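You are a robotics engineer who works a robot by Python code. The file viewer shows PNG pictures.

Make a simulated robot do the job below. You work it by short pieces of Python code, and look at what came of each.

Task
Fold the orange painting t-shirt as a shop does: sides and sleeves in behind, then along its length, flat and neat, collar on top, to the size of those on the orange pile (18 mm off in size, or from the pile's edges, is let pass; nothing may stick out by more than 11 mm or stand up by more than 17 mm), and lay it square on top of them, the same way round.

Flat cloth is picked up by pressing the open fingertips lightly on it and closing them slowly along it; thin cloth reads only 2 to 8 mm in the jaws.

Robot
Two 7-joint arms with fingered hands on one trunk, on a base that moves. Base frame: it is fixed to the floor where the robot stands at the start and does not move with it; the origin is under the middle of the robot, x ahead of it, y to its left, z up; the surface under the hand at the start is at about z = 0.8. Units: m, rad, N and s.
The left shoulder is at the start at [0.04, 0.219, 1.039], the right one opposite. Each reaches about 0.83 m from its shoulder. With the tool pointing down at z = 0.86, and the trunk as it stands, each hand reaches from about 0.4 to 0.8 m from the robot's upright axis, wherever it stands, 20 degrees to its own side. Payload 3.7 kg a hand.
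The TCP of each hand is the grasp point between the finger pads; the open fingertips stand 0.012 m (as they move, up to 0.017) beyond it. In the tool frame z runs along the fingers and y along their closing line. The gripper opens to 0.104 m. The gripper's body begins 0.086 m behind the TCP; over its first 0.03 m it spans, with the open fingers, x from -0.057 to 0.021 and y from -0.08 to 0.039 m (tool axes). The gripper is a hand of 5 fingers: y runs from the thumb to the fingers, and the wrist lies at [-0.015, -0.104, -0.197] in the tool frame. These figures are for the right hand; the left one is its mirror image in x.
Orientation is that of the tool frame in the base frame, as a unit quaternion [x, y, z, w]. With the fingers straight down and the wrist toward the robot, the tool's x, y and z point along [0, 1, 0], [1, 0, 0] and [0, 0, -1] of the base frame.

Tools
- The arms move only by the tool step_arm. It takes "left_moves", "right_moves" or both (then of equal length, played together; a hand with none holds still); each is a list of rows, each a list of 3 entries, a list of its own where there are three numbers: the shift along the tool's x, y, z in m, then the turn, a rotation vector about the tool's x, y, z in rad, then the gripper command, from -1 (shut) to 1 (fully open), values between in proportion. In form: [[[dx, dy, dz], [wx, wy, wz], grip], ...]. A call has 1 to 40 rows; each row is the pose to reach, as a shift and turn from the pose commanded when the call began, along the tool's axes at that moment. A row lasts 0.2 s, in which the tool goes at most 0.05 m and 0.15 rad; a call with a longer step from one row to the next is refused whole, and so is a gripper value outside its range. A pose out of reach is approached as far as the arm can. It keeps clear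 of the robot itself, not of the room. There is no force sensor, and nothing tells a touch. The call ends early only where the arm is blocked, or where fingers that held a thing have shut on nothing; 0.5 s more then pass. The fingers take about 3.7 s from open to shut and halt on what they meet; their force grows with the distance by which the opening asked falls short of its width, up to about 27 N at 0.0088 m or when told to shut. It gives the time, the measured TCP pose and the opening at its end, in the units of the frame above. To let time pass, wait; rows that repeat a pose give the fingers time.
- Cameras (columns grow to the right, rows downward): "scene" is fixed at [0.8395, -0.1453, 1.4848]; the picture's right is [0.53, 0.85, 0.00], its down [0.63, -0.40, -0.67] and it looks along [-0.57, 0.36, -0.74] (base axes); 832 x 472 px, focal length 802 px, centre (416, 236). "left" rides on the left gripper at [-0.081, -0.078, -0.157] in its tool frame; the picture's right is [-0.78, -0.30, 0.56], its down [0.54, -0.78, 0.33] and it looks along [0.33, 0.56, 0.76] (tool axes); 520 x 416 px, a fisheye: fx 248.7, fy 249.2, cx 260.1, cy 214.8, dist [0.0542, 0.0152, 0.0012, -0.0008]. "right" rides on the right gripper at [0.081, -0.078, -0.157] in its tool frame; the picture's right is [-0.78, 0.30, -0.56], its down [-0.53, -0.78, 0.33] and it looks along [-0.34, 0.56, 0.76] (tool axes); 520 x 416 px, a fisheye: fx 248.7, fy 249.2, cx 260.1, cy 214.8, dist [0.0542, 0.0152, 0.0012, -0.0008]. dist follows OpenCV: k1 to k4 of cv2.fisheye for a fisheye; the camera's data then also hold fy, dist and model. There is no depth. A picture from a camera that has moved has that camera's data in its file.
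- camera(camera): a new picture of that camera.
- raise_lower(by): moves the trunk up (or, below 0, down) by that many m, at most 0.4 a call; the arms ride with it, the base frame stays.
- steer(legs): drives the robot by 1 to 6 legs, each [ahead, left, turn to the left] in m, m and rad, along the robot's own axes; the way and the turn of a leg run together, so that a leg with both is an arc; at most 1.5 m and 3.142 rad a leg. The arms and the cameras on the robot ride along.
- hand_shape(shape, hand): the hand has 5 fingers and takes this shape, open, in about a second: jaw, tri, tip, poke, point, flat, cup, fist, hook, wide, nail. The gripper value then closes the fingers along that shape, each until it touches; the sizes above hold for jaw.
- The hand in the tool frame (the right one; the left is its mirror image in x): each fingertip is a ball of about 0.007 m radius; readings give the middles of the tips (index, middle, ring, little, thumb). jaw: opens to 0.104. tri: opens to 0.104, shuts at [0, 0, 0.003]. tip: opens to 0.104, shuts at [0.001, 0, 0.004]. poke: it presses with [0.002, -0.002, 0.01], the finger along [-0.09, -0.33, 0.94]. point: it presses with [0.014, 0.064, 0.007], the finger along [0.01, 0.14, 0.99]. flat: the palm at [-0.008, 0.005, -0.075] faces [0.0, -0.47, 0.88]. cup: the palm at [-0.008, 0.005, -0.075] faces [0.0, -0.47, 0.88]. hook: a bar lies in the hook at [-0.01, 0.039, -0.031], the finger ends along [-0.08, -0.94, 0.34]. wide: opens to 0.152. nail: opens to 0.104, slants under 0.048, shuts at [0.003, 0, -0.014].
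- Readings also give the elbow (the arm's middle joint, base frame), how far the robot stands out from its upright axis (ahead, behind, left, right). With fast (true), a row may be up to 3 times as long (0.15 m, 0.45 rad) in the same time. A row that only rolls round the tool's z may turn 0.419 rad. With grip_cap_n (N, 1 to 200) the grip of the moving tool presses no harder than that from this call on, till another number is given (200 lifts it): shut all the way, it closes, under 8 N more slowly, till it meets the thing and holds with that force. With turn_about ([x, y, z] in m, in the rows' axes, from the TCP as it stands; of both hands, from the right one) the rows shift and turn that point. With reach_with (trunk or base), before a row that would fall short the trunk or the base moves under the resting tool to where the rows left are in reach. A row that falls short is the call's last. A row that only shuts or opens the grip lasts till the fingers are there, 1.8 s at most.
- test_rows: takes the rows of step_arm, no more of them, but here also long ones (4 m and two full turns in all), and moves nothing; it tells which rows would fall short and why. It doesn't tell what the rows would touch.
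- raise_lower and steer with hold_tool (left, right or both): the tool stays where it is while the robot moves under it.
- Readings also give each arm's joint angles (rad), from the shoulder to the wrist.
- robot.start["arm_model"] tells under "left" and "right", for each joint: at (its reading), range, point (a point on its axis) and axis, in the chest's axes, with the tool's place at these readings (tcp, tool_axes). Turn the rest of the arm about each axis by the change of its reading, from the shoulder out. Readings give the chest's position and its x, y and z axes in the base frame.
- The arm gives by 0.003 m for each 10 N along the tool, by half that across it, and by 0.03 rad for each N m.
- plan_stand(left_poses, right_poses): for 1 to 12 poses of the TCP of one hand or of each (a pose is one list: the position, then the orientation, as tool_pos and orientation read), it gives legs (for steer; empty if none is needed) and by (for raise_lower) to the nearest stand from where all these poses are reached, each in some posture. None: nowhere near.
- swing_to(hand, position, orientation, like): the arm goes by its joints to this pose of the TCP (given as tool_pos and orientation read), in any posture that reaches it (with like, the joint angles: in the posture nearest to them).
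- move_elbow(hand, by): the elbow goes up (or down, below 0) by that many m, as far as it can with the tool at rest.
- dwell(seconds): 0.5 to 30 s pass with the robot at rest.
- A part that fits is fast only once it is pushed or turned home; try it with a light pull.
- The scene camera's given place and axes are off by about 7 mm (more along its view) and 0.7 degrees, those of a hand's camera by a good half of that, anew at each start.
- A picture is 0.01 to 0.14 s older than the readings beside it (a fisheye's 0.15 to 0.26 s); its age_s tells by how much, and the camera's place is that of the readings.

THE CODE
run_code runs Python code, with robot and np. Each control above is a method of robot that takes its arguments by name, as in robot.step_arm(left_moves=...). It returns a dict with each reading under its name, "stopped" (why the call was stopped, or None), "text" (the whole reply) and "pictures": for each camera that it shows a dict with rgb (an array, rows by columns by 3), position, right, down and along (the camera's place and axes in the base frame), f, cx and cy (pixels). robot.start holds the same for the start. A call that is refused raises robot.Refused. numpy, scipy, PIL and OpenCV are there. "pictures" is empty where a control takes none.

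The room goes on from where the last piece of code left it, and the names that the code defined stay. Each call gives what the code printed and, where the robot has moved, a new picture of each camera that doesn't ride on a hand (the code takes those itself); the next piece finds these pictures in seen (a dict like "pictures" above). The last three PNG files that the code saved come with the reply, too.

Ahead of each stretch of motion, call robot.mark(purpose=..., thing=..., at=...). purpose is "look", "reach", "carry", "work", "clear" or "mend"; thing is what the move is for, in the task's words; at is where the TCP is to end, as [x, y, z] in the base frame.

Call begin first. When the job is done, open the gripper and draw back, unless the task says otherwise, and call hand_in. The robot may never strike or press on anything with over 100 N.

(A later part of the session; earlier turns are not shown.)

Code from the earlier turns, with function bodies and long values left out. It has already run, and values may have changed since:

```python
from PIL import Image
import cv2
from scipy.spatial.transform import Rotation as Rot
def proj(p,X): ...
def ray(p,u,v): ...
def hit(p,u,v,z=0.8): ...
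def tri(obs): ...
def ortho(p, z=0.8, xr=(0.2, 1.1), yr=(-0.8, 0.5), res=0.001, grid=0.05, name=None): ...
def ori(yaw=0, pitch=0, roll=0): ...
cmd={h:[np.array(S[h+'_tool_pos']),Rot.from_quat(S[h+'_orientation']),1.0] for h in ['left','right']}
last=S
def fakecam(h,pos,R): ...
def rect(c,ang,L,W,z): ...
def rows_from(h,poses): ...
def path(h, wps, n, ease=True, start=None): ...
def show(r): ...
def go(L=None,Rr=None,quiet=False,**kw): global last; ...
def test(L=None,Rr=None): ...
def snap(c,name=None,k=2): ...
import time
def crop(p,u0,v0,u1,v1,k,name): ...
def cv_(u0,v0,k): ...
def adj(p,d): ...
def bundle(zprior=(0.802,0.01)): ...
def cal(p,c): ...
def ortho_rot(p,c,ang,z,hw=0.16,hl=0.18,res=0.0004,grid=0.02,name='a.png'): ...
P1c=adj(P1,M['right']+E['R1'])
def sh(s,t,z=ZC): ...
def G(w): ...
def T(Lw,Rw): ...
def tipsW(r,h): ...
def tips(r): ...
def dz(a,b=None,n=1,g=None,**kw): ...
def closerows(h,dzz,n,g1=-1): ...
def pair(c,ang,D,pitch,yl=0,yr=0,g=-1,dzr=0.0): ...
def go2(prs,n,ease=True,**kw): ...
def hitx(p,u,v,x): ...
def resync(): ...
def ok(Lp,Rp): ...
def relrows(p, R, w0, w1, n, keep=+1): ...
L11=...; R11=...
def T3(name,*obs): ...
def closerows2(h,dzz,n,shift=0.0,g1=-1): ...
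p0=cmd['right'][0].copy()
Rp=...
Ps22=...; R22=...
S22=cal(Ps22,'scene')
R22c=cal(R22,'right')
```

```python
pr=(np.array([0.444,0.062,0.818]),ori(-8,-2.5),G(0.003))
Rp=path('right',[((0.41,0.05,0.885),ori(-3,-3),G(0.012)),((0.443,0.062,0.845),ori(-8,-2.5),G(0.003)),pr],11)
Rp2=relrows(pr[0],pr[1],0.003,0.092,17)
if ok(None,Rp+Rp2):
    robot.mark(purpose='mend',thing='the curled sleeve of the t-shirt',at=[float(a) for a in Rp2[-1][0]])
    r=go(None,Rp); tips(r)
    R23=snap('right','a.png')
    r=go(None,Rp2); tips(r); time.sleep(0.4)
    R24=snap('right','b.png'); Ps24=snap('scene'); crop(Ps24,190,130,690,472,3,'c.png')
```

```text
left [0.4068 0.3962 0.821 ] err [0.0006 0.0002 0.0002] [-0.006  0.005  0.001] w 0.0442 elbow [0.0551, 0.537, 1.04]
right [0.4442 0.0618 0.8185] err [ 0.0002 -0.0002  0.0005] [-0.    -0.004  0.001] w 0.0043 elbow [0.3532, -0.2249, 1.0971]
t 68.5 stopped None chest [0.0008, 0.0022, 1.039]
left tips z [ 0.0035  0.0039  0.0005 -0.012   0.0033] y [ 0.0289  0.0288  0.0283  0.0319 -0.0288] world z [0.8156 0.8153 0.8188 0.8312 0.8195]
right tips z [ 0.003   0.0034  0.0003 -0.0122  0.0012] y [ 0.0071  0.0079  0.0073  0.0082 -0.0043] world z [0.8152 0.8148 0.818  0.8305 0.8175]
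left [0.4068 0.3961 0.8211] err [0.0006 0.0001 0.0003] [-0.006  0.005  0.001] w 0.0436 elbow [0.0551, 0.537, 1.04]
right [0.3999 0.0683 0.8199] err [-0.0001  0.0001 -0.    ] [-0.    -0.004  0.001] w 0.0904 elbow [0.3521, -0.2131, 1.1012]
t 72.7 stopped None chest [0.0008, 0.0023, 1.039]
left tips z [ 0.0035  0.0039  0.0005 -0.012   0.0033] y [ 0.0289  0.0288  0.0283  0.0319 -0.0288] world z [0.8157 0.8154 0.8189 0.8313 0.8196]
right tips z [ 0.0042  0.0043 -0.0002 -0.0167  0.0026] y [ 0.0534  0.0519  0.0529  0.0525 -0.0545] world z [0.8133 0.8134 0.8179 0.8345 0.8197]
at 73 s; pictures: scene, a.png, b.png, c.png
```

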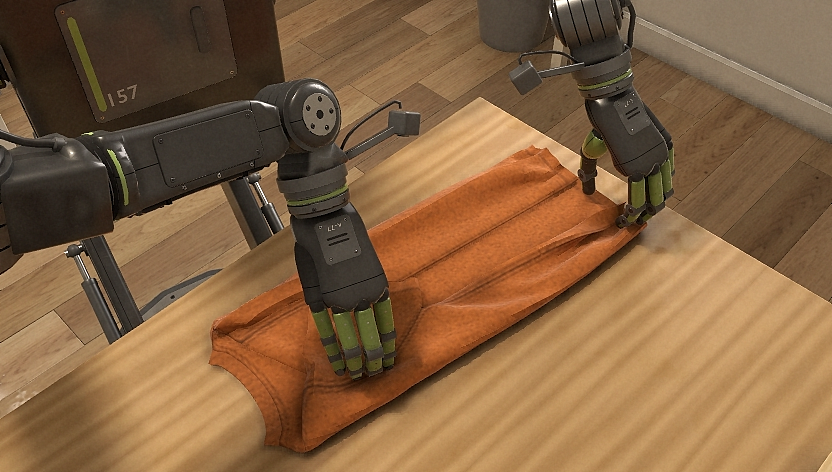

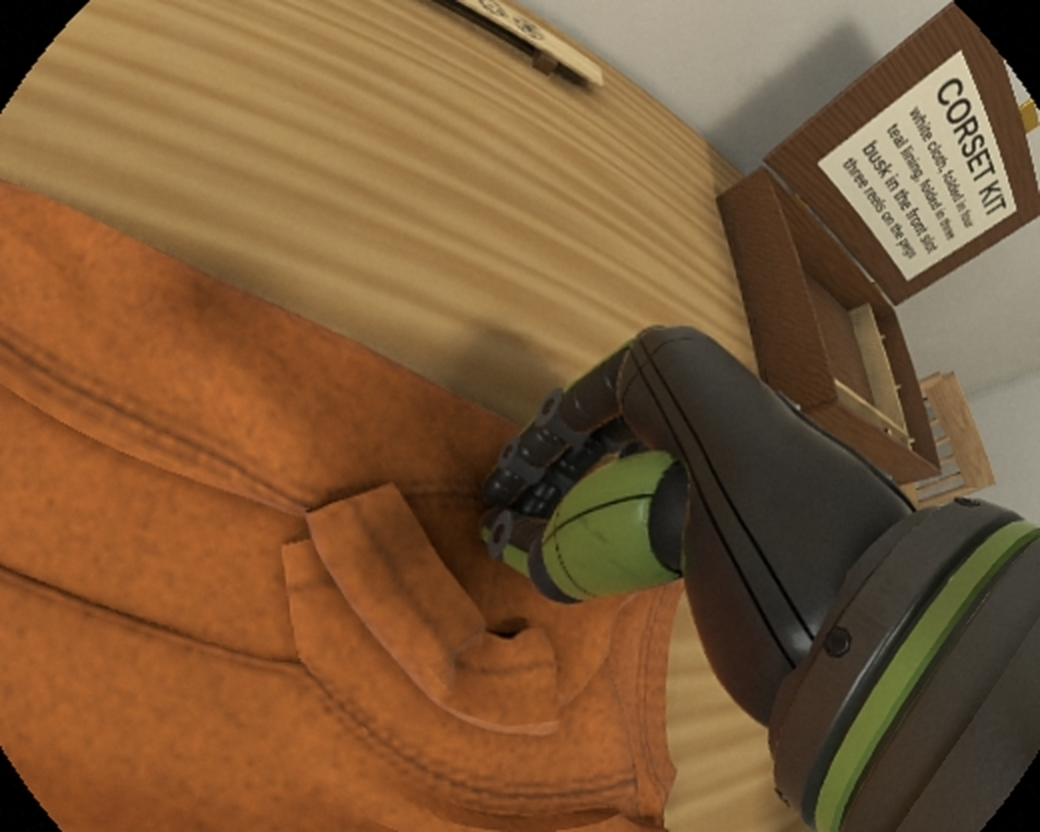

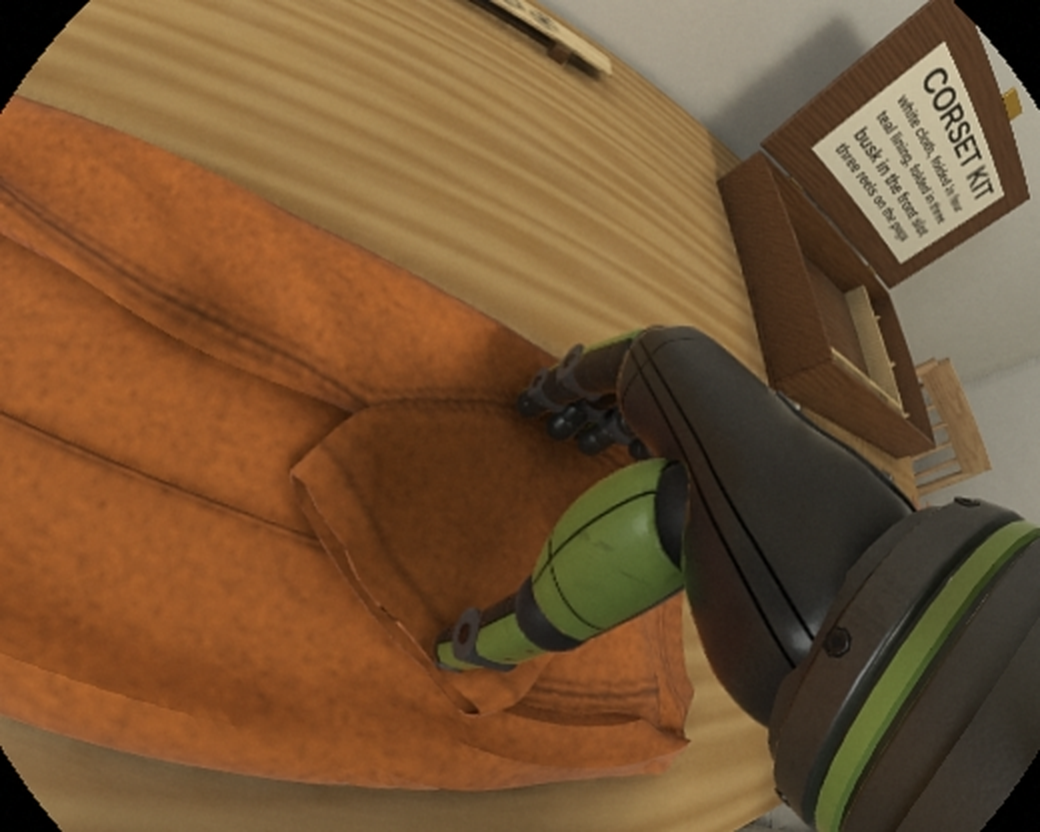

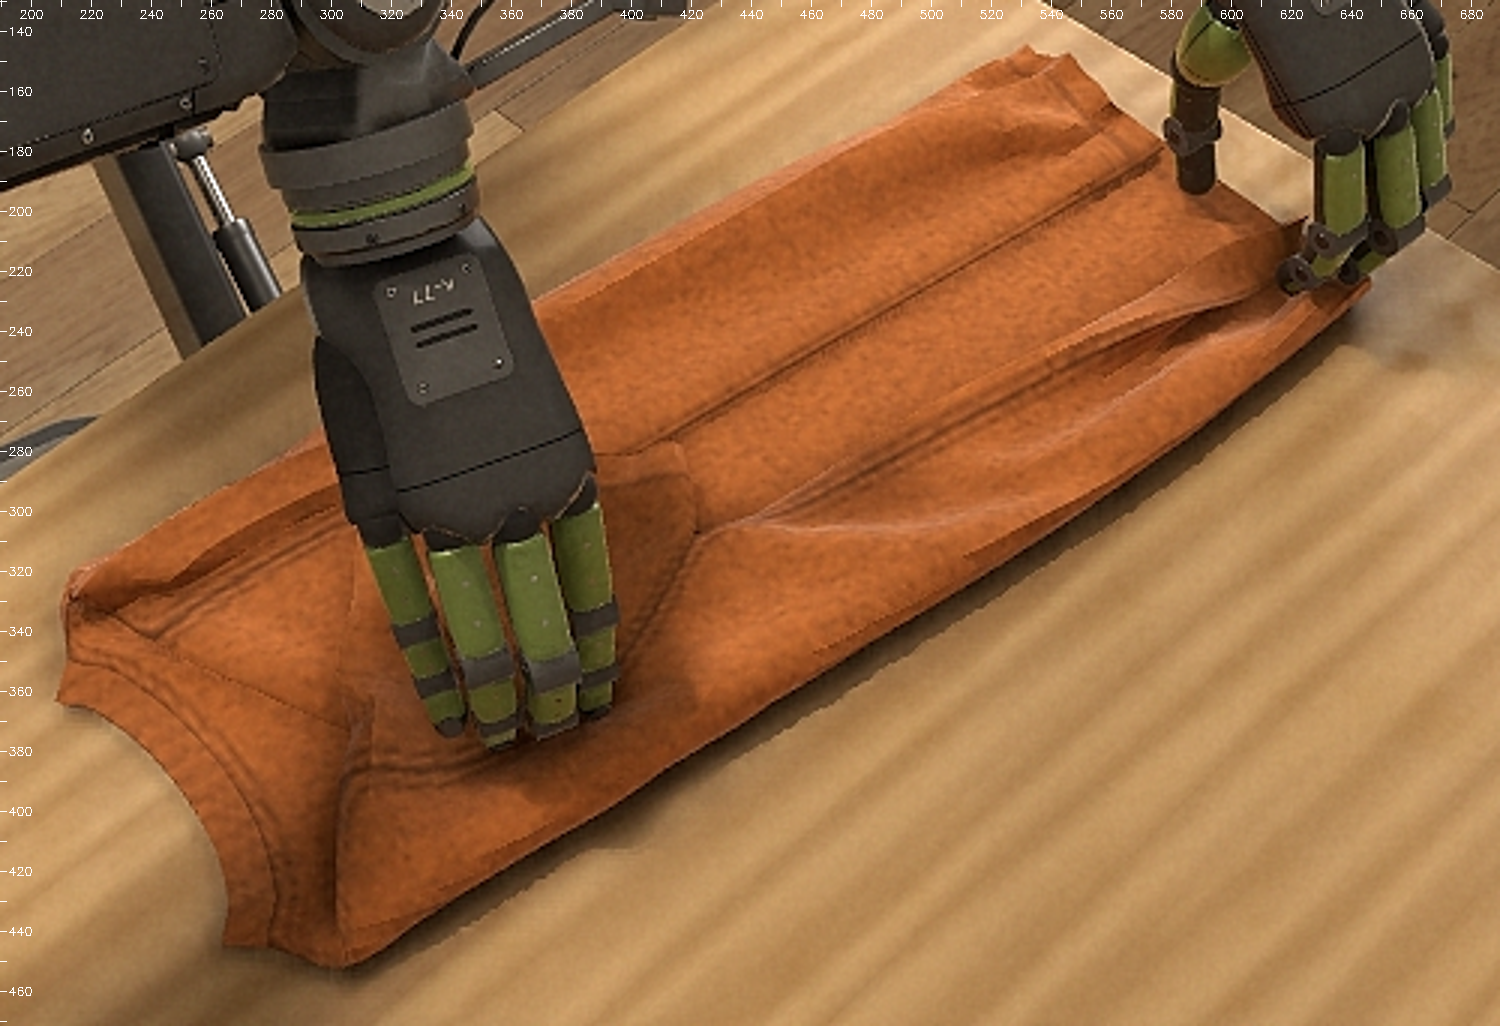

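```python
pl0=cmd['left'][0].copy(); pr0=cmd['right'][0].copy()
Lw=[(pl0+[-0.002,0,0.025],ori(4,-4),G(0.044)),((0.385,0.44,0.89),ori(-20,0),G(0.04)),((0.35,0.47,0.90),ori(-55,0),G(0.036))]
Rw=[(pr0+[0,0,0.03],ori(-8,-2.5),G(0.09)),((0.39,0.04,0.90),ori(5,0),G(0.07)),((0.37,0.0,0.95),ori(25,0),G(0.05))]
Lp=path('left',Lw,12); Rp=path('right',Rw,12)
if ok(Lp,Rp):
    robot.mark(purpose='clear',thing='the orange painting t-shirt',at=[float(a) for a in Lp[-1][0]])
    r=go(Lp,Rp); time.sleep(0.5)
    L25=snap('left','a.png'); R25=snap('right','b.png'); Ps25=snap('scene'); crop(Ps25,190,130,690,472,3,'c.png')
```

```text
left [0.35   0.4696 0.8998] err [ 0.     -0.0004 -0.0002] [-0.004  0.005 -0.003] w 0.036 elbow [0.0131, 0.536, 1.0489]
right [ 3.708e-01 -5.000e-04  9.495e-01] err [ 0.0008 -0.0005 -0.0005] [-0.003  0.002 -0.003] w 0.0508 elbow [0.3032, -0.3541, 1.156]
t 76.3 stopped None chest [0.0005, 0.0019, 1.0389]
at 76 s; pictures: scene, a.png, b.png, c.png
```

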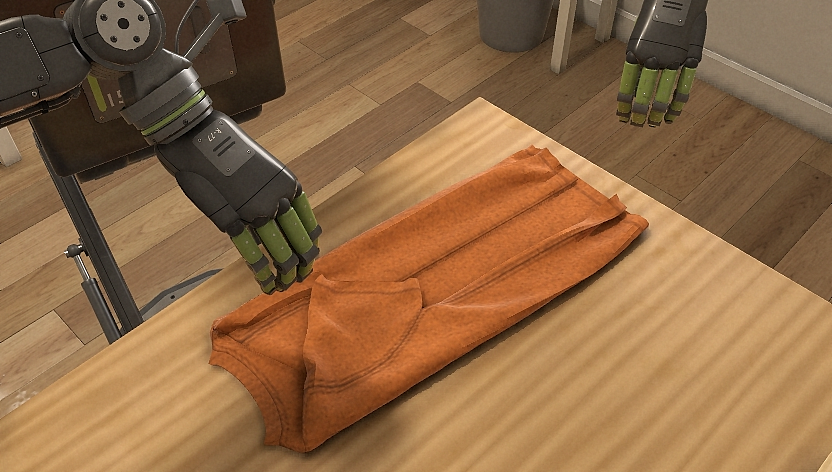

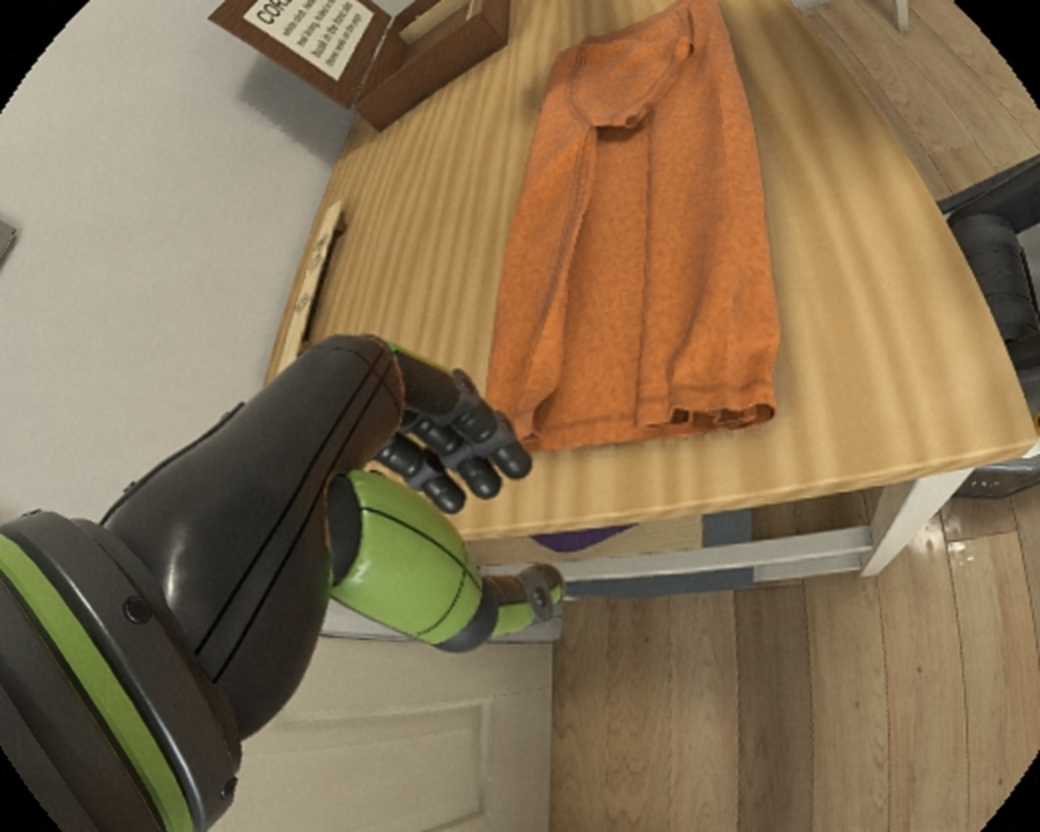

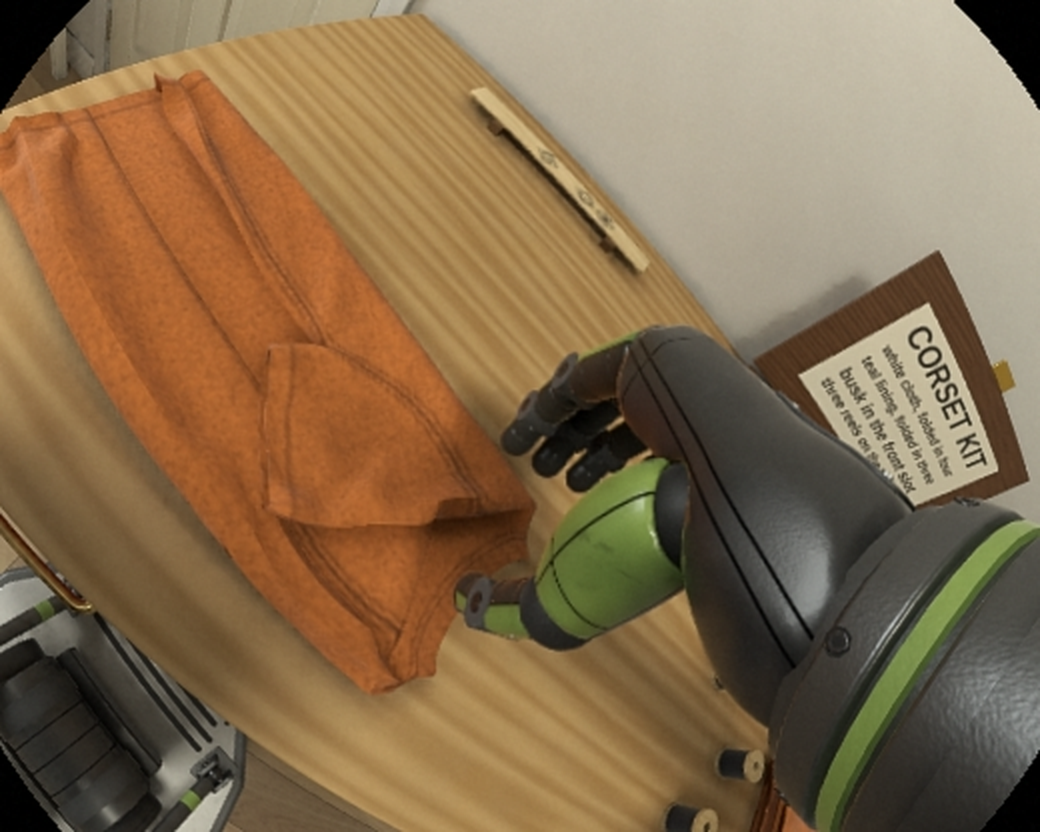

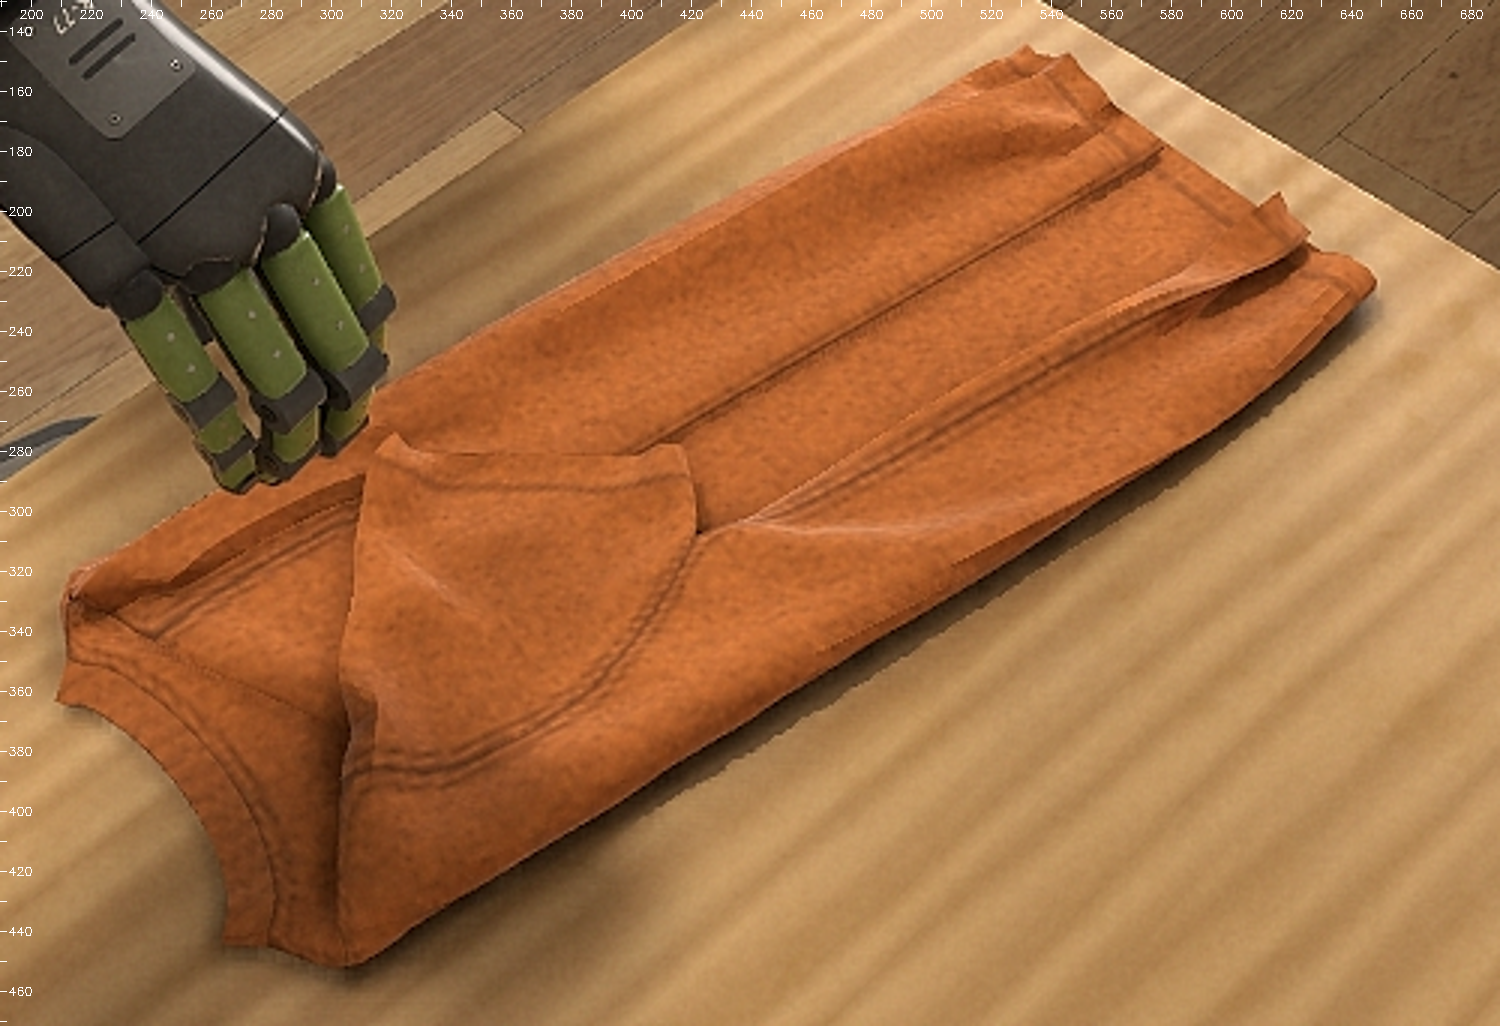

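```python
crop(L25,235,150,405,240,8,'a.png')
S25=cal(Ps25,'scene'); L25c=cal(L25,'left'); R25c=cal(R25,'right')
ortho(S25,z=0.810,name='b.png',xr=(0.24,0.54),yr=(-0.1,0.46),res=0.0004,grid=0.02);
ortho(L25c,z=0.810,name='c.png',xr=(0.24,0.54),yr=(-0.1,0.46),res=0.0004,grid=0.02);
T3('far flap corner',(S25,616,193),(R25c,77.5,36.5))
T3('far hem fold',(S25,648,224),(R25c,100,36))
T3('near flap hem',(S25,577,179),(R25c,43.5,54.5),(L25c,319,212))
T3('slv tip',(S25,321,273),(R25c,133,255))
```

```text
far flap corner [0.4059 0.4116 0.8257] [0.0016 0.0016]
far hem fold [0.4524 0.4237 0.8095] [0.0002 0.0002]
near flap hem [0.3498 0.4005 0.8109] [0.0024 0.0016 0.0016]
slv tip [0.3243 0.064  0.823 ] [0.0019 0.0019]
at 76 s; pictures: a.png, b.png, c.png
```

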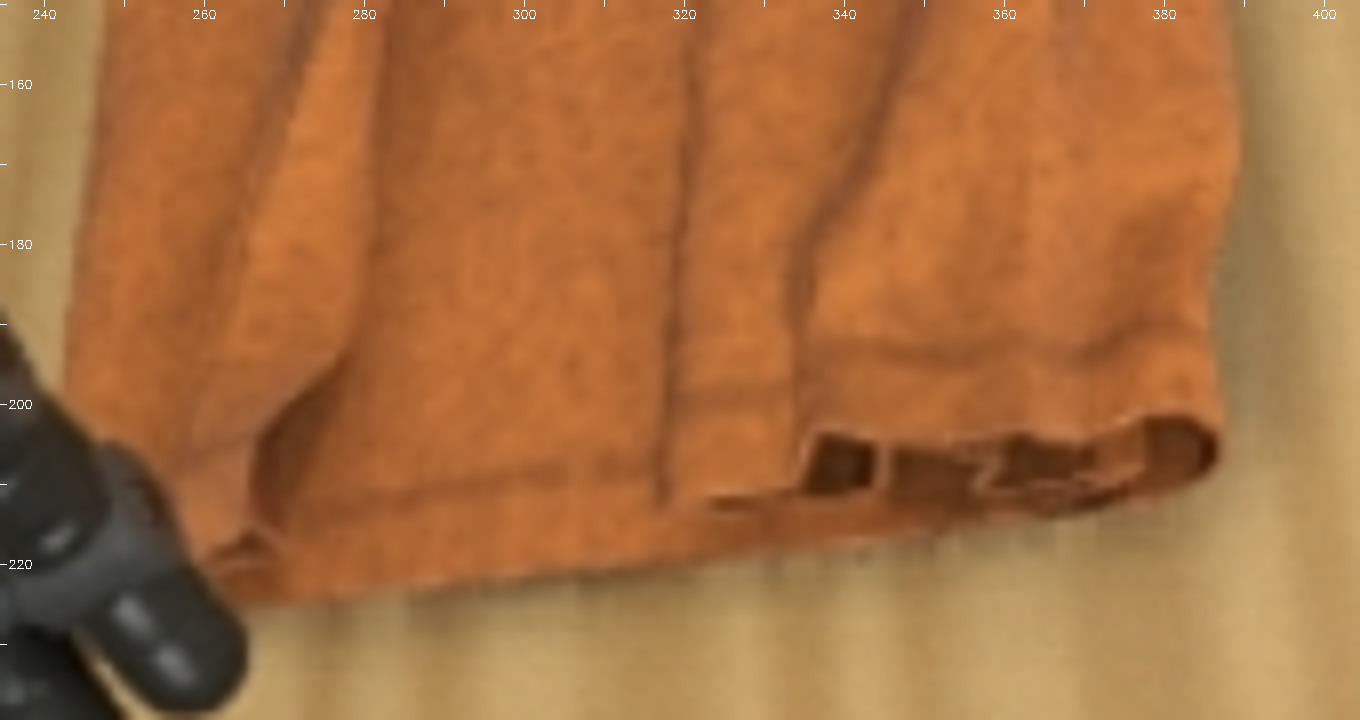

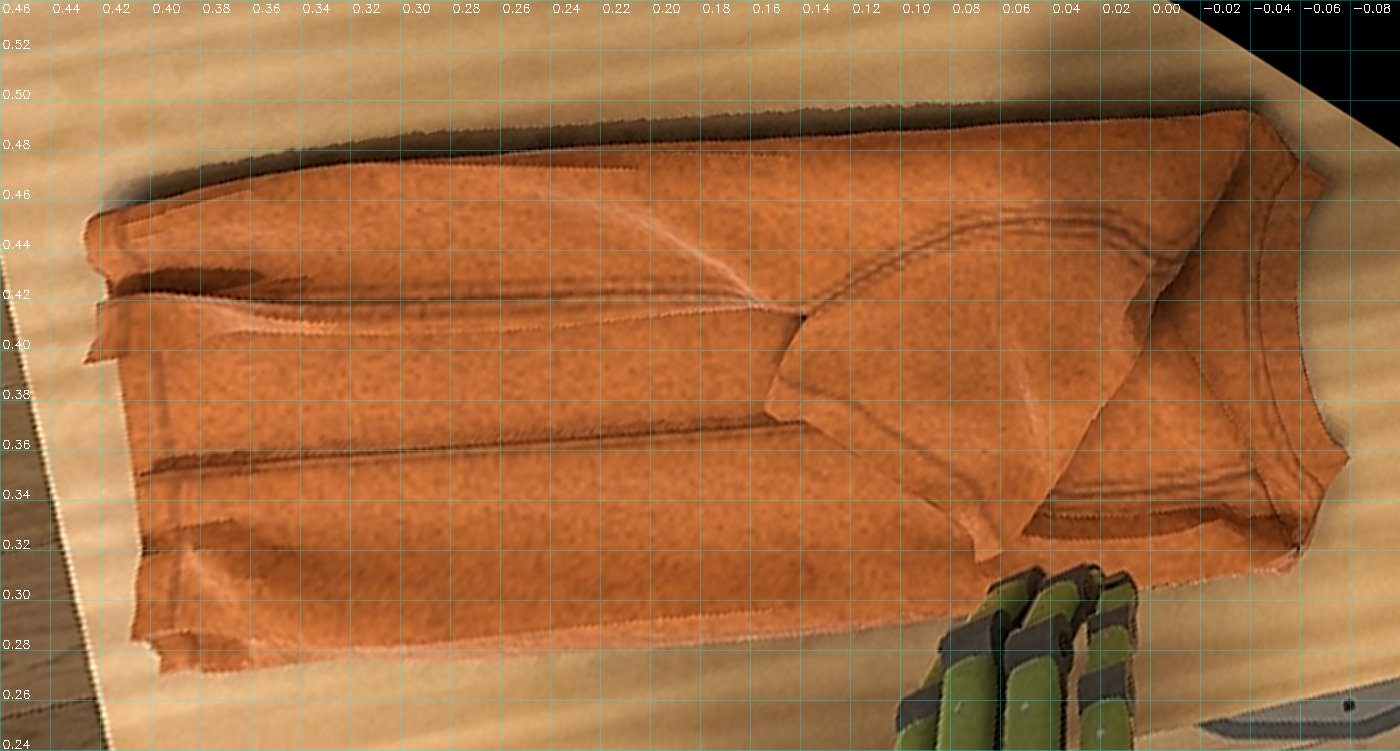

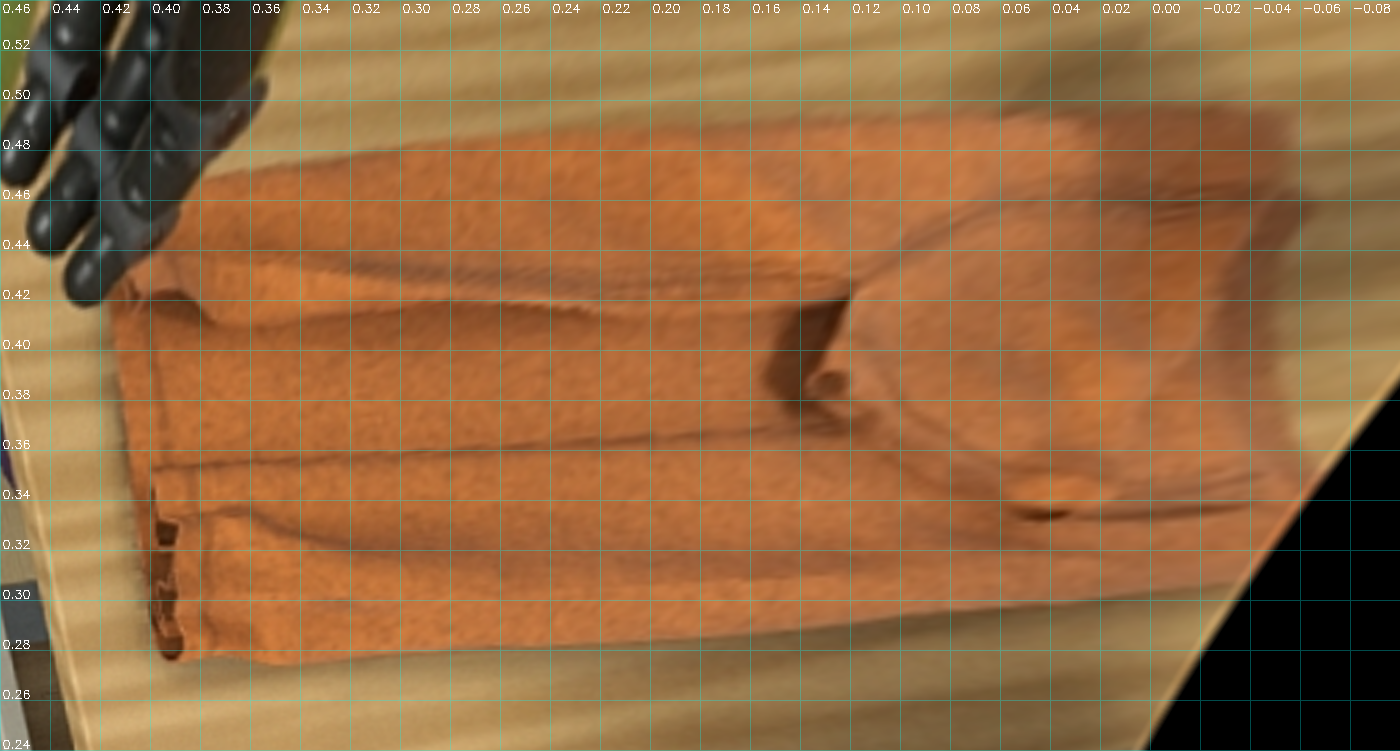

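```python
def T(Lw,Rw):
    t=robot.test_rows(left_moves=rows_from('left',Lw),right_moves=rows_from('right',Rw))
    print('\n'.join(l for l in t['text'].split('\n') if 'fingertips' not in l)); print('--'); return t
def O(p,yaw,pitch=0,roll=0,g=0): return (np.array(p,float),ori(yaw,pitch,roll),g)
# assignment 1: left near, right far
T([O((0.29,0.388,0.86),-82),O((0.29,0.388,0.816),-82,5),O((0.31,0.17,0.96),-84),O((0.335,-0.04,0.83),-85)],
  [O((0.42,0.33,0.90),80),O((0.435,0.407,0.816),98,-4),O((0.455,0.19,0.96),96),O((0.48,-0.028,0.83),95)])
T([O((0.29,0.388,0.86),-82),O((0.29,0.388,0.816),-82,5),O((0.31,0.17,0.96),-84),O((0.335,-0.04,0.83),-85)],
  [O((0.42,0.33,0.90),60),O((0.435,0.407,0.816),70,0,-10),O((0.455,0.19,0.96),70),O((0.48,-0.028,0.83),70)])
# assignment 2: left far, right near
T([O((0.435,0.407,0.86),-82),O((0.435,0.407,0.816),-82,5),O((0.455,0.19,0.96),-84),O((0.48,-0.028,0.83),-85)],
  [O((0.30,0.30,0.90),80),O((0.29,0.388,0.816),98,-4),O((0.31,0.17,0.96),96),O((0.335,-0.04,0.83),95)])
print(last['right_joint angles'],last['left_joint angles'])
```

```text
left hand would fall short: row 4 (row 4: the arm would meet the other arm; short by 0.113 m and 0.0 rad; another posture of the arm reaches the last pose; with reach_with the robot looks for a place from which the rows are in reach)
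right hand would fall short: row 1, 2, 3, 4 (row 1: joint 7 at its end (1 is at the shoulder); short by 0.037 m and 0.105 rad; another posture of the arm reaches the last pose; with reach_with the robot looks for a place from which the rows are in reach)
--
right hand would fall short: row 1, 2, 3, 4 (row 1: joint 2 at its end (1 is at the shoulder); short by 0.018 m and 0.035 rad; another posture of the arm reaches the last pose; with reach_with the robot looks for a place from which the rows are in reach)
--
right hand would fall short: row 2, 3, 4 (row 2: joint 2 at its end (1 is at the shoulder); short by 0.091 m and 0.244 rad; another posture of the arm reaches the last pose; with reach_with the robot looks for a place from which the rows are in reach)
--
[1.99, 0.499, -1.571, 2.218, -1.791, 1.339, -1.777] [1.447, 1.721, -1.276, 1.693, 2.145, -1.367, -0.991]
at 76 s; pictures: scene
```

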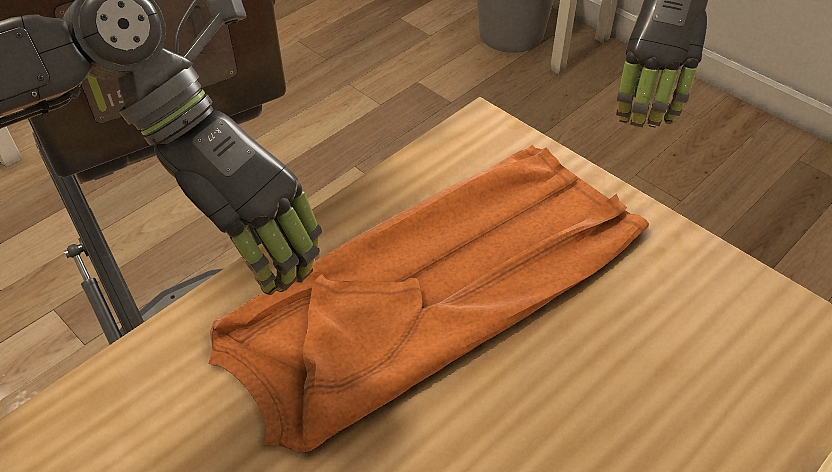

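```python
AM=robot.start['arm_model']
class Arm:
    def __init__(s,h):
        m=AM[h]; s.q0=np.array(m['at']); s.lo,s.hi=np.array(m['range']).T; s.P=np.array(m['point']); s.A=np.array(m['axis']); s.A/=np.linalg.norm(s.A,axis=1)[:,None]
        s.tcp=np.array(m['tcp']); s.Rt=Rot.from_matrix(np.array(m['tool_axes']).T).as_matrix()
        s.K=[np.array([[0,-a[2],a[1]],[a[2],0,-a[0]],[-a[1],a[0],0]]) for a in s.A]
    def fk(s,q):
        R=np.eye(3); t=np.zeros(3); Ps=[]; As=[]
        for i in range(7):
            Ps.append(R@s.P[i]+t); As.append(R@s.A[i]); d=q[i]-s.q0[i]; K=s.K[i]
            Ri=np.eye(3)+np.sin(d)*K+(1-np.cos(d))*K@K
            t=R@(s.P[i]-Ri@s.P[i])+t; R=R@Ri
        return R@s.tcp+t,R@s.Rt,np.array(Ps),np.array(As)
    def ik(s,p,Rm,q,it=60,marg=0.03):
        q=np.array(q,float); mid=(s.lo+s.hi)/2; rng=(s.hi-s.lo)/2
        for k in range(it):
            x,R,Ps,As=s.fk(q)
            e=np.r_[p-x,0.3*cv2.Rodrigues(Rm@R.T)[0].ravel()]
            J=np.r_[np.cross(As,x-Ps).T,0.3*As.T]
            w=np.ones(7)
            for _ in range(2):
                Jw=J*w; Ji=Jw.T@np.linalg.inv(Jw@Jw.T+2e-4*np.eye(6)); dq=Ji@e
                z=-0.15*((q-mid)/rng)**7 if k<it-8 else np.zeros(7)
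                dq=w*(dq+(np.eye(7)-Ji@Jw)@z)
                bad=((q+dq<s.lo+marg)|(q+dq>s.hi-marg))&(w>0)
                if not bad.any(): break
                w[bad]=0
            n=np.abs(dq).max()
            q=np.clip(q+dq*min(1,0.3/max(n,1e-9)),s.lo+marg,s.hi-marg)
            if np.linalg.norm(e)<3e-4 and n<0.004: break
        x,R,Ps,As=s.fk(q)
        return q,np.linalg.norm(p-x)+0.3*np.linalg.norm(cv2.Rodrigues(Rm@R.T)[0]),Ps
ARM={h:Arm(h) for h in ['left','right']}
for h in ARM:
    x,R,Ps,As=ARM[h].fk(last[h+'_joint angles']); print(h,x+np.array(last['chest position']),last[h+'_tool_pos'],Ps[3]+np.array(last['chest position']),last[h+'_elbow'])
def tochest(p,R,base):
    Rz=Rot.from_euler('z',base[2],degrees=True); c=np.array([base[0],base[1],base[3]])
    return Rz.inv().apply(np.array(p)-c),(Rz.inv()*R).as_matrix()
def trial(h,poses,base,q=None):
    q=np.array(last[h+'_joint angles'] if q is None else q); out=[]
    for p,R,_ in poses:
        q,e,Ps=ARM[h].ik(*tochest(p,R,base),q); out.append((q,e,Ps))
    return out
def margin(h,q): return np.minimum(q-ARM[h].lo,ARM[h].hi-q).min()
A1=([O((0.29,0.388,0.816),-82,5),O((0.31,0.17,0.96),-84),O((0.335,-0.04,0.83),-85)],[O((0.435,0.407,0.816),98,-4),O((0.455,0.19,0.96),96),O((0.48,-0.028,0.83),95)])
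A2=([O((0.435,0.407,0.816),-82,5),O((0.455,0.19,0.96),-84),O((0.48,-0.028,0.83),-85)],[O((0.29,0.388,0.816),98,-4),O((0.31,0.17,0.96),96),O((0.335,-0.04,0.83),95)])
t0=time.time()
for nm,(Lw,Rw) in (('A1',A1),('A2',A2)):
  for base in [(0,0,0,1.039),(0,0.15,0,1.039),(-0.04,0.2,0,1.039),(-0.05,0.15,13,1.039),(-0.02,0.05,20,1.039),(-0.05,0.25,0,1.039),(-0.04,0.15,13,1.15)]:
    s=''
    for h,W in (('left',Lw),('right',Rw)):
        o=trial(h,W,base); s+=f' {h} e '+str(np.round([a[1] for a in o],3))+' m '+str(np.round([margin(h,a[0]) for a in o],2))
    print(nm,base,s)
print(time.time()-t0)
print(robot.plan_stand(left_poses=[[*map(float,p),*map(float,R.as_quat())] for p,R,_ in A1[0]],right_poses=[[*map(float,p),*map(float,R.as_quat())] for p,R,_ in A1[1]])['text'])
print(robot.plan_stand(left_poses=[[*map(float,p),*map(float,R.as_quat())] for p,R,_ in A2[0]],right_poses=[[*map(float,p),*map(float,R.as_quat())] for p,R,_ in A2[1]])['text'])
```

```text
left [0.34870882 0.46917664 0.90274272] [0.35, 0.4696, 0.8998] [0.01119568 0.53664668 1.04923372] [0.0131, 0.536, 1.0489]
right [ 0.36961993 -0.00107438  0.95091602] [0.3708, -0.0005, 0.9495] [ 0.30180483 -0.3524655   1.15691277] [0.3032, -0.3541, 1.156]
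A1 (0, 0, 0, 1.039)  left e [0. 0. 0.] m [0.57 0.28 0.41] right e [0.518 0.244 0.084] m [0.03 0.03 0.03]
A1 (0, 0.15, 0, 1.039)  left e [0. 0. 0.] m [0.22 0.32 0.43] right e [0.18  0.306 0.206] m [0.08 0.08 0.03]
A1 (-0.04, 0.2, 0, 1.039)  left e [0. 0. 0.] m [0.29 0.52 0.27] right e [0.142 0.081 0.163] m [0.04 0.03 0.03]
A1 (-0.05, 0.15, 13, 1.039)  left e [0. 0. 0.] m [0.57 0.69 0.16] right e [0.064 0.128 0.207] m [0.03 0.03 0.03]
A1 (-0.02, 0.05, 20, 1.039)  left e [0. 0. 0.] m [0.72 0.63 0.36] right e [0.091 0.114 0.247] m [0.03 0.03 0.03]
A1 (-0.05, 0.25, 0, 1.039)  left e [0. 0. 0.] m [0.28 0.65 0.1 ] right e [0.046 0.118 0.14 ] m [0.03 0.03 0.03]
A1 (-0.04, 0.15, 13, 1.15)  left e [0. 0. 0.] m [0.65 0.57 0.16] right e [0.162 0.136 0.182] m [0.03 0.03 0.03]
A2 (0, 0, 0, 1.039)  left e [0. 0. 0.] m [0.58 0.58 0.82] right e [0.565 0.193 0.077] m [0.41 0.41 0.11]
A2 (0, 0.15, 0, 1.039)  left e [0. 0. 0.] m [0.75 0.77 0.38] right e [0.087 0.114 0.264] m [0.21 0.25 0.03]
A2 (-0.04, 0.2, 0, 1.039)  left e [0. 0. 0.] m [0.82 0.77 0.08] right e [0.091 0.159 0.251] m [0.15 0.13 0.05]
A2 (-0.05, 0.15, 13, 1.039)  left e [0.    0.    0.135] m [0.69 0.56 0.26] right e [0.    0.11  0.195] m [0.04 0.03 0.03]
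A2 (-0.02, 0.05, 20, 1.039)  left e [0. 0. 0.] m [0.51 0.58 0.1 ] right e [0.106 0.    0.107] m [0.31 0.07 0.03]
A2 (-0.05, 0.25, 0, 1.039)  left e [0.    0.    0.201] m [0.89 0.66 0.36] right e [0.    0.118 0.273] m [0.08 0.03 0.03]
A2 (-0.04, 0.15, 13, 1.15)  left e [0.    0.    0.188] m [0.82 0.62 0.32] right e [0.03  0.053 0.167] m [0.17 0.09 0.09]
0.5782501697540283
legs: [[0.075, 0.075, 0.0], [0.0, 0.0, 0.524]]
by: 0.1
legs: [[0.0, 0.075, 0.0], [0.0, 0.0, 0.262]]
by: -0.1
at 76 s; pictures: scene
```

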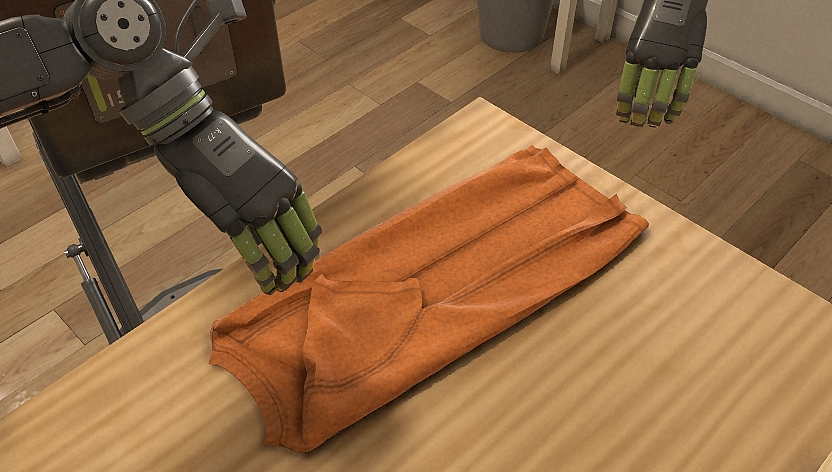

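```python
def segd(a,b,c,d):
    ts=np.linspace(0,1,9); P_=a+ts[:,None]*(b-a); v=d-c; vv=v@v
    s_=np.clip((P_-c)@v/max(vv,1e-9),0,1); return np.linalg.norm(P_-(c+s_[:,None]*v),axis=1).min()
def caps(h,q):
    x,R,Ps,As=ARM[h].fk(q); m=1 if h=='right' else -1
    f=lambda v:x+R@np.array([m*v[0],v[1],v[2]])
    return [(Ps[1],Ps[3],0.055),(Ps[3],Ps[5],0.042),(Ps[5],f((-0.015,-0.06,-0.135)),0.045),(f((-0.017,-0.05,-0.12)),f((-0.017,0.0,-0.06)),0.042),(f((-0.015,0.02,-0.04)),f((-0.015,0.01,-0.01)),0.033),(f((0.081,-0.078,-0.157)),f((0.081,-0.078,-0.157)),0.025),(f((0.081,-0.078,-0.157)),f((0.02,-0.07,-0.15)),0.012)]
def clear(ql,qr):
    return min(segd(a,b,c,d)-r1-r2 for a,b,r1 in caps('left',ql) for c,d,r2 in caps('right',qr))
def chestclear(h,q):
    out=9
    for a,b,r_ in caps(h,q)[1:]:
        P_=a+np.linspace(0,1,7)[:,None]*(b-a)
        d=np.linalg.norm(np.maximum(np.abs(P_-np.array([0,0,-0.05]))-np.array([0.11,0.14,0.2]),0),axis=1).min()-r_; out=min(out,d)
    return out
qRn=[1.6,0.6,-1.3,1.6,1.9,-1.3,-0.5]
def evalset(Lw,Rw,base,qr=qRn,ql=None):
    ol=trial('left',Lw,base,ql); orr=trial('right',Rw,base,qr)
    e=max(a[1] for a in ol+orr); m=min([margin('left',a[0]) for a in ol]+[margin('right',a[0]) for a in orr])
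    c=min(clear(a[0],b[0]) for a,b in zip(ol,orr)); cc=min([chestclear('left',a[0]) for a in ol]+[chestclear('right',a[0]) for a in orr])
    return e,m,c,cc,ol,orr
import itertools
t0=time.time(); res=[]
for nm,(Lw,Rw) in (('A1',A1),('A2',A2)):
    for base in itertools.product([-0.08,-0.04,0],[0.05,0.1,0.15,0.2],[0,13,25],[1.039]):
        e,m,c,cc,_,_=evalset(Lw,Rw,base)
        if e<0.003: res.append((nm,base,round(m,2),round(c,3),round(cc,3)))
print(time.time()-t0)
for a in res: print(a)
```

```text
1.4825024604797363
('A1', (-0.08, 0.15, 13, 1.039), np.float64(0.12), np.float64(0.061), np.float64(0.164))
('A1', (-0.04, 0.05, 25, 1.039), np.float64(0.24), np.float64(0.061), np.float64(0.117))
('A1', (-0.04, 0.1, 13, 1.039), np.float64(0.12), np.float64(0.061), np.float64(0.13))
('A1', (-0.04, 0.1, 25, 1.039), np.float64(0.09), np.float64(0.061), np.float64(0.104))
('A1', (-0.04, 0.15, 13, 1.039), np.float64(0.17), np.float64(0.061), np.float64(0.124))
('A1', (-0.04, 0.2, 0, 1.039), np.float64(0.16), np.float64(0.061), np.float64(0.126))
('A1', (0, 0.05, 25, 1.039), np.float64(0.28), np.float64(0.061), np.float64(0.081))
('A1', (0, 0.1, 13, 1.039), np.float64(0.21), np.float64(0.061), np.float64(0.091))
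('A1', (0, 0.1, 25, 1.039), np.float64(0.13), np.float64(0.061), np.float64(0.064))
('A1', (0, 0.15, 0, 1.039), np.float64(0.05), np.float64(0.061), np.float64(0.086))
('A1', (0, 0.15, 13, 1.039), np.float64(0.19), np.float64(0.061), np.float64(0.084))
('A1', (0, 0.2, 0, 1.039), np.float64(0.15), np.float64(0.061), np.float64(0.086))
('A1', (0, 0.2, 13, 1.039), np.float64(0.03), np.float64(0.061), np.float64(0.089))
('A2', (-0.08, 0.1, 0, 1.039), np.float64(0.03), np.float64(0.061), np.float64(0.175))
('A2', (-0.08, 0.15, 0, 1.039), np.float64(0.12), np.float64(0.061), np.float64(0.165))
('A2', (-0.04, 0.05, 13, 1.039), np.float64(0.15), np.float64(0.061), np.float64(0.143))
('A2', (-0.04, 0.1, 0, 1.039), np.float64(0.05), np.float64(0.061), np.float64(0.14))
('A2', (-0.04, 0.1, 13, 1.039), np.float64(0.06), np.float64(0.061), np.float64(0.132))
('A2', (-0.04, 0.15, 0, 1.039), np.float64(0.22), np.float64(0.061), np.float64(0.125))
('A2', (-0.04, 0.2, 0, 1.039), np.float64(0.08), np.float64(0.061), np.float64(0.124))
('A2', (0, 0.05, 13, 1.039), np.float64(0.14), np.float64(0.061), np.float64(0.104))
('A2', (0, 0.1, 0, 1.039), np.float64(0.05), np.float64(0.061), np.float64(0.103))
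('A2', (0, 0.1, 13, 1.039), np.float64(0.17), np.float64(0.061), np.float64(0.093))
('A2', (0, 0.15, 0, 1.039), np.float64(0.22), np.float64(0.061), np.float64(0.086))
('A2', (0, 0.2, 0, 1.039), np.float64(0.2), np.float64(0.061), np.float64(0.084))
at 76 s; pictures: none, as the robot has not moved
```

```python
ims=[]
for p in (L25c,cal(L11,'left'),cal(R22,'right'),cal(R11,'right'),P1c,R25c):
    ortho(p,z=0.22,xr=(-0.5,0.5),yr=(-0.6,0.6),res=0.002,grid=0.1,name='t.png'); ims.append(np.array(Image.open('t.png')))
Image.fromarray(np.vstack([np.hstack(ims[:3]),np.hstack(ims[3:])])).save('a.png')
crop(L25,380,60,520,320,4,'b.png')
print(hit(L25c,437,287,0.0),hit(L25c,431,287,0.0))
```

```text
[0.17202421 0.401401   0.        ] [0.19492165 0.40327766 0.        ]
at 76 s; pictures: t.png, a.png, b.png
```

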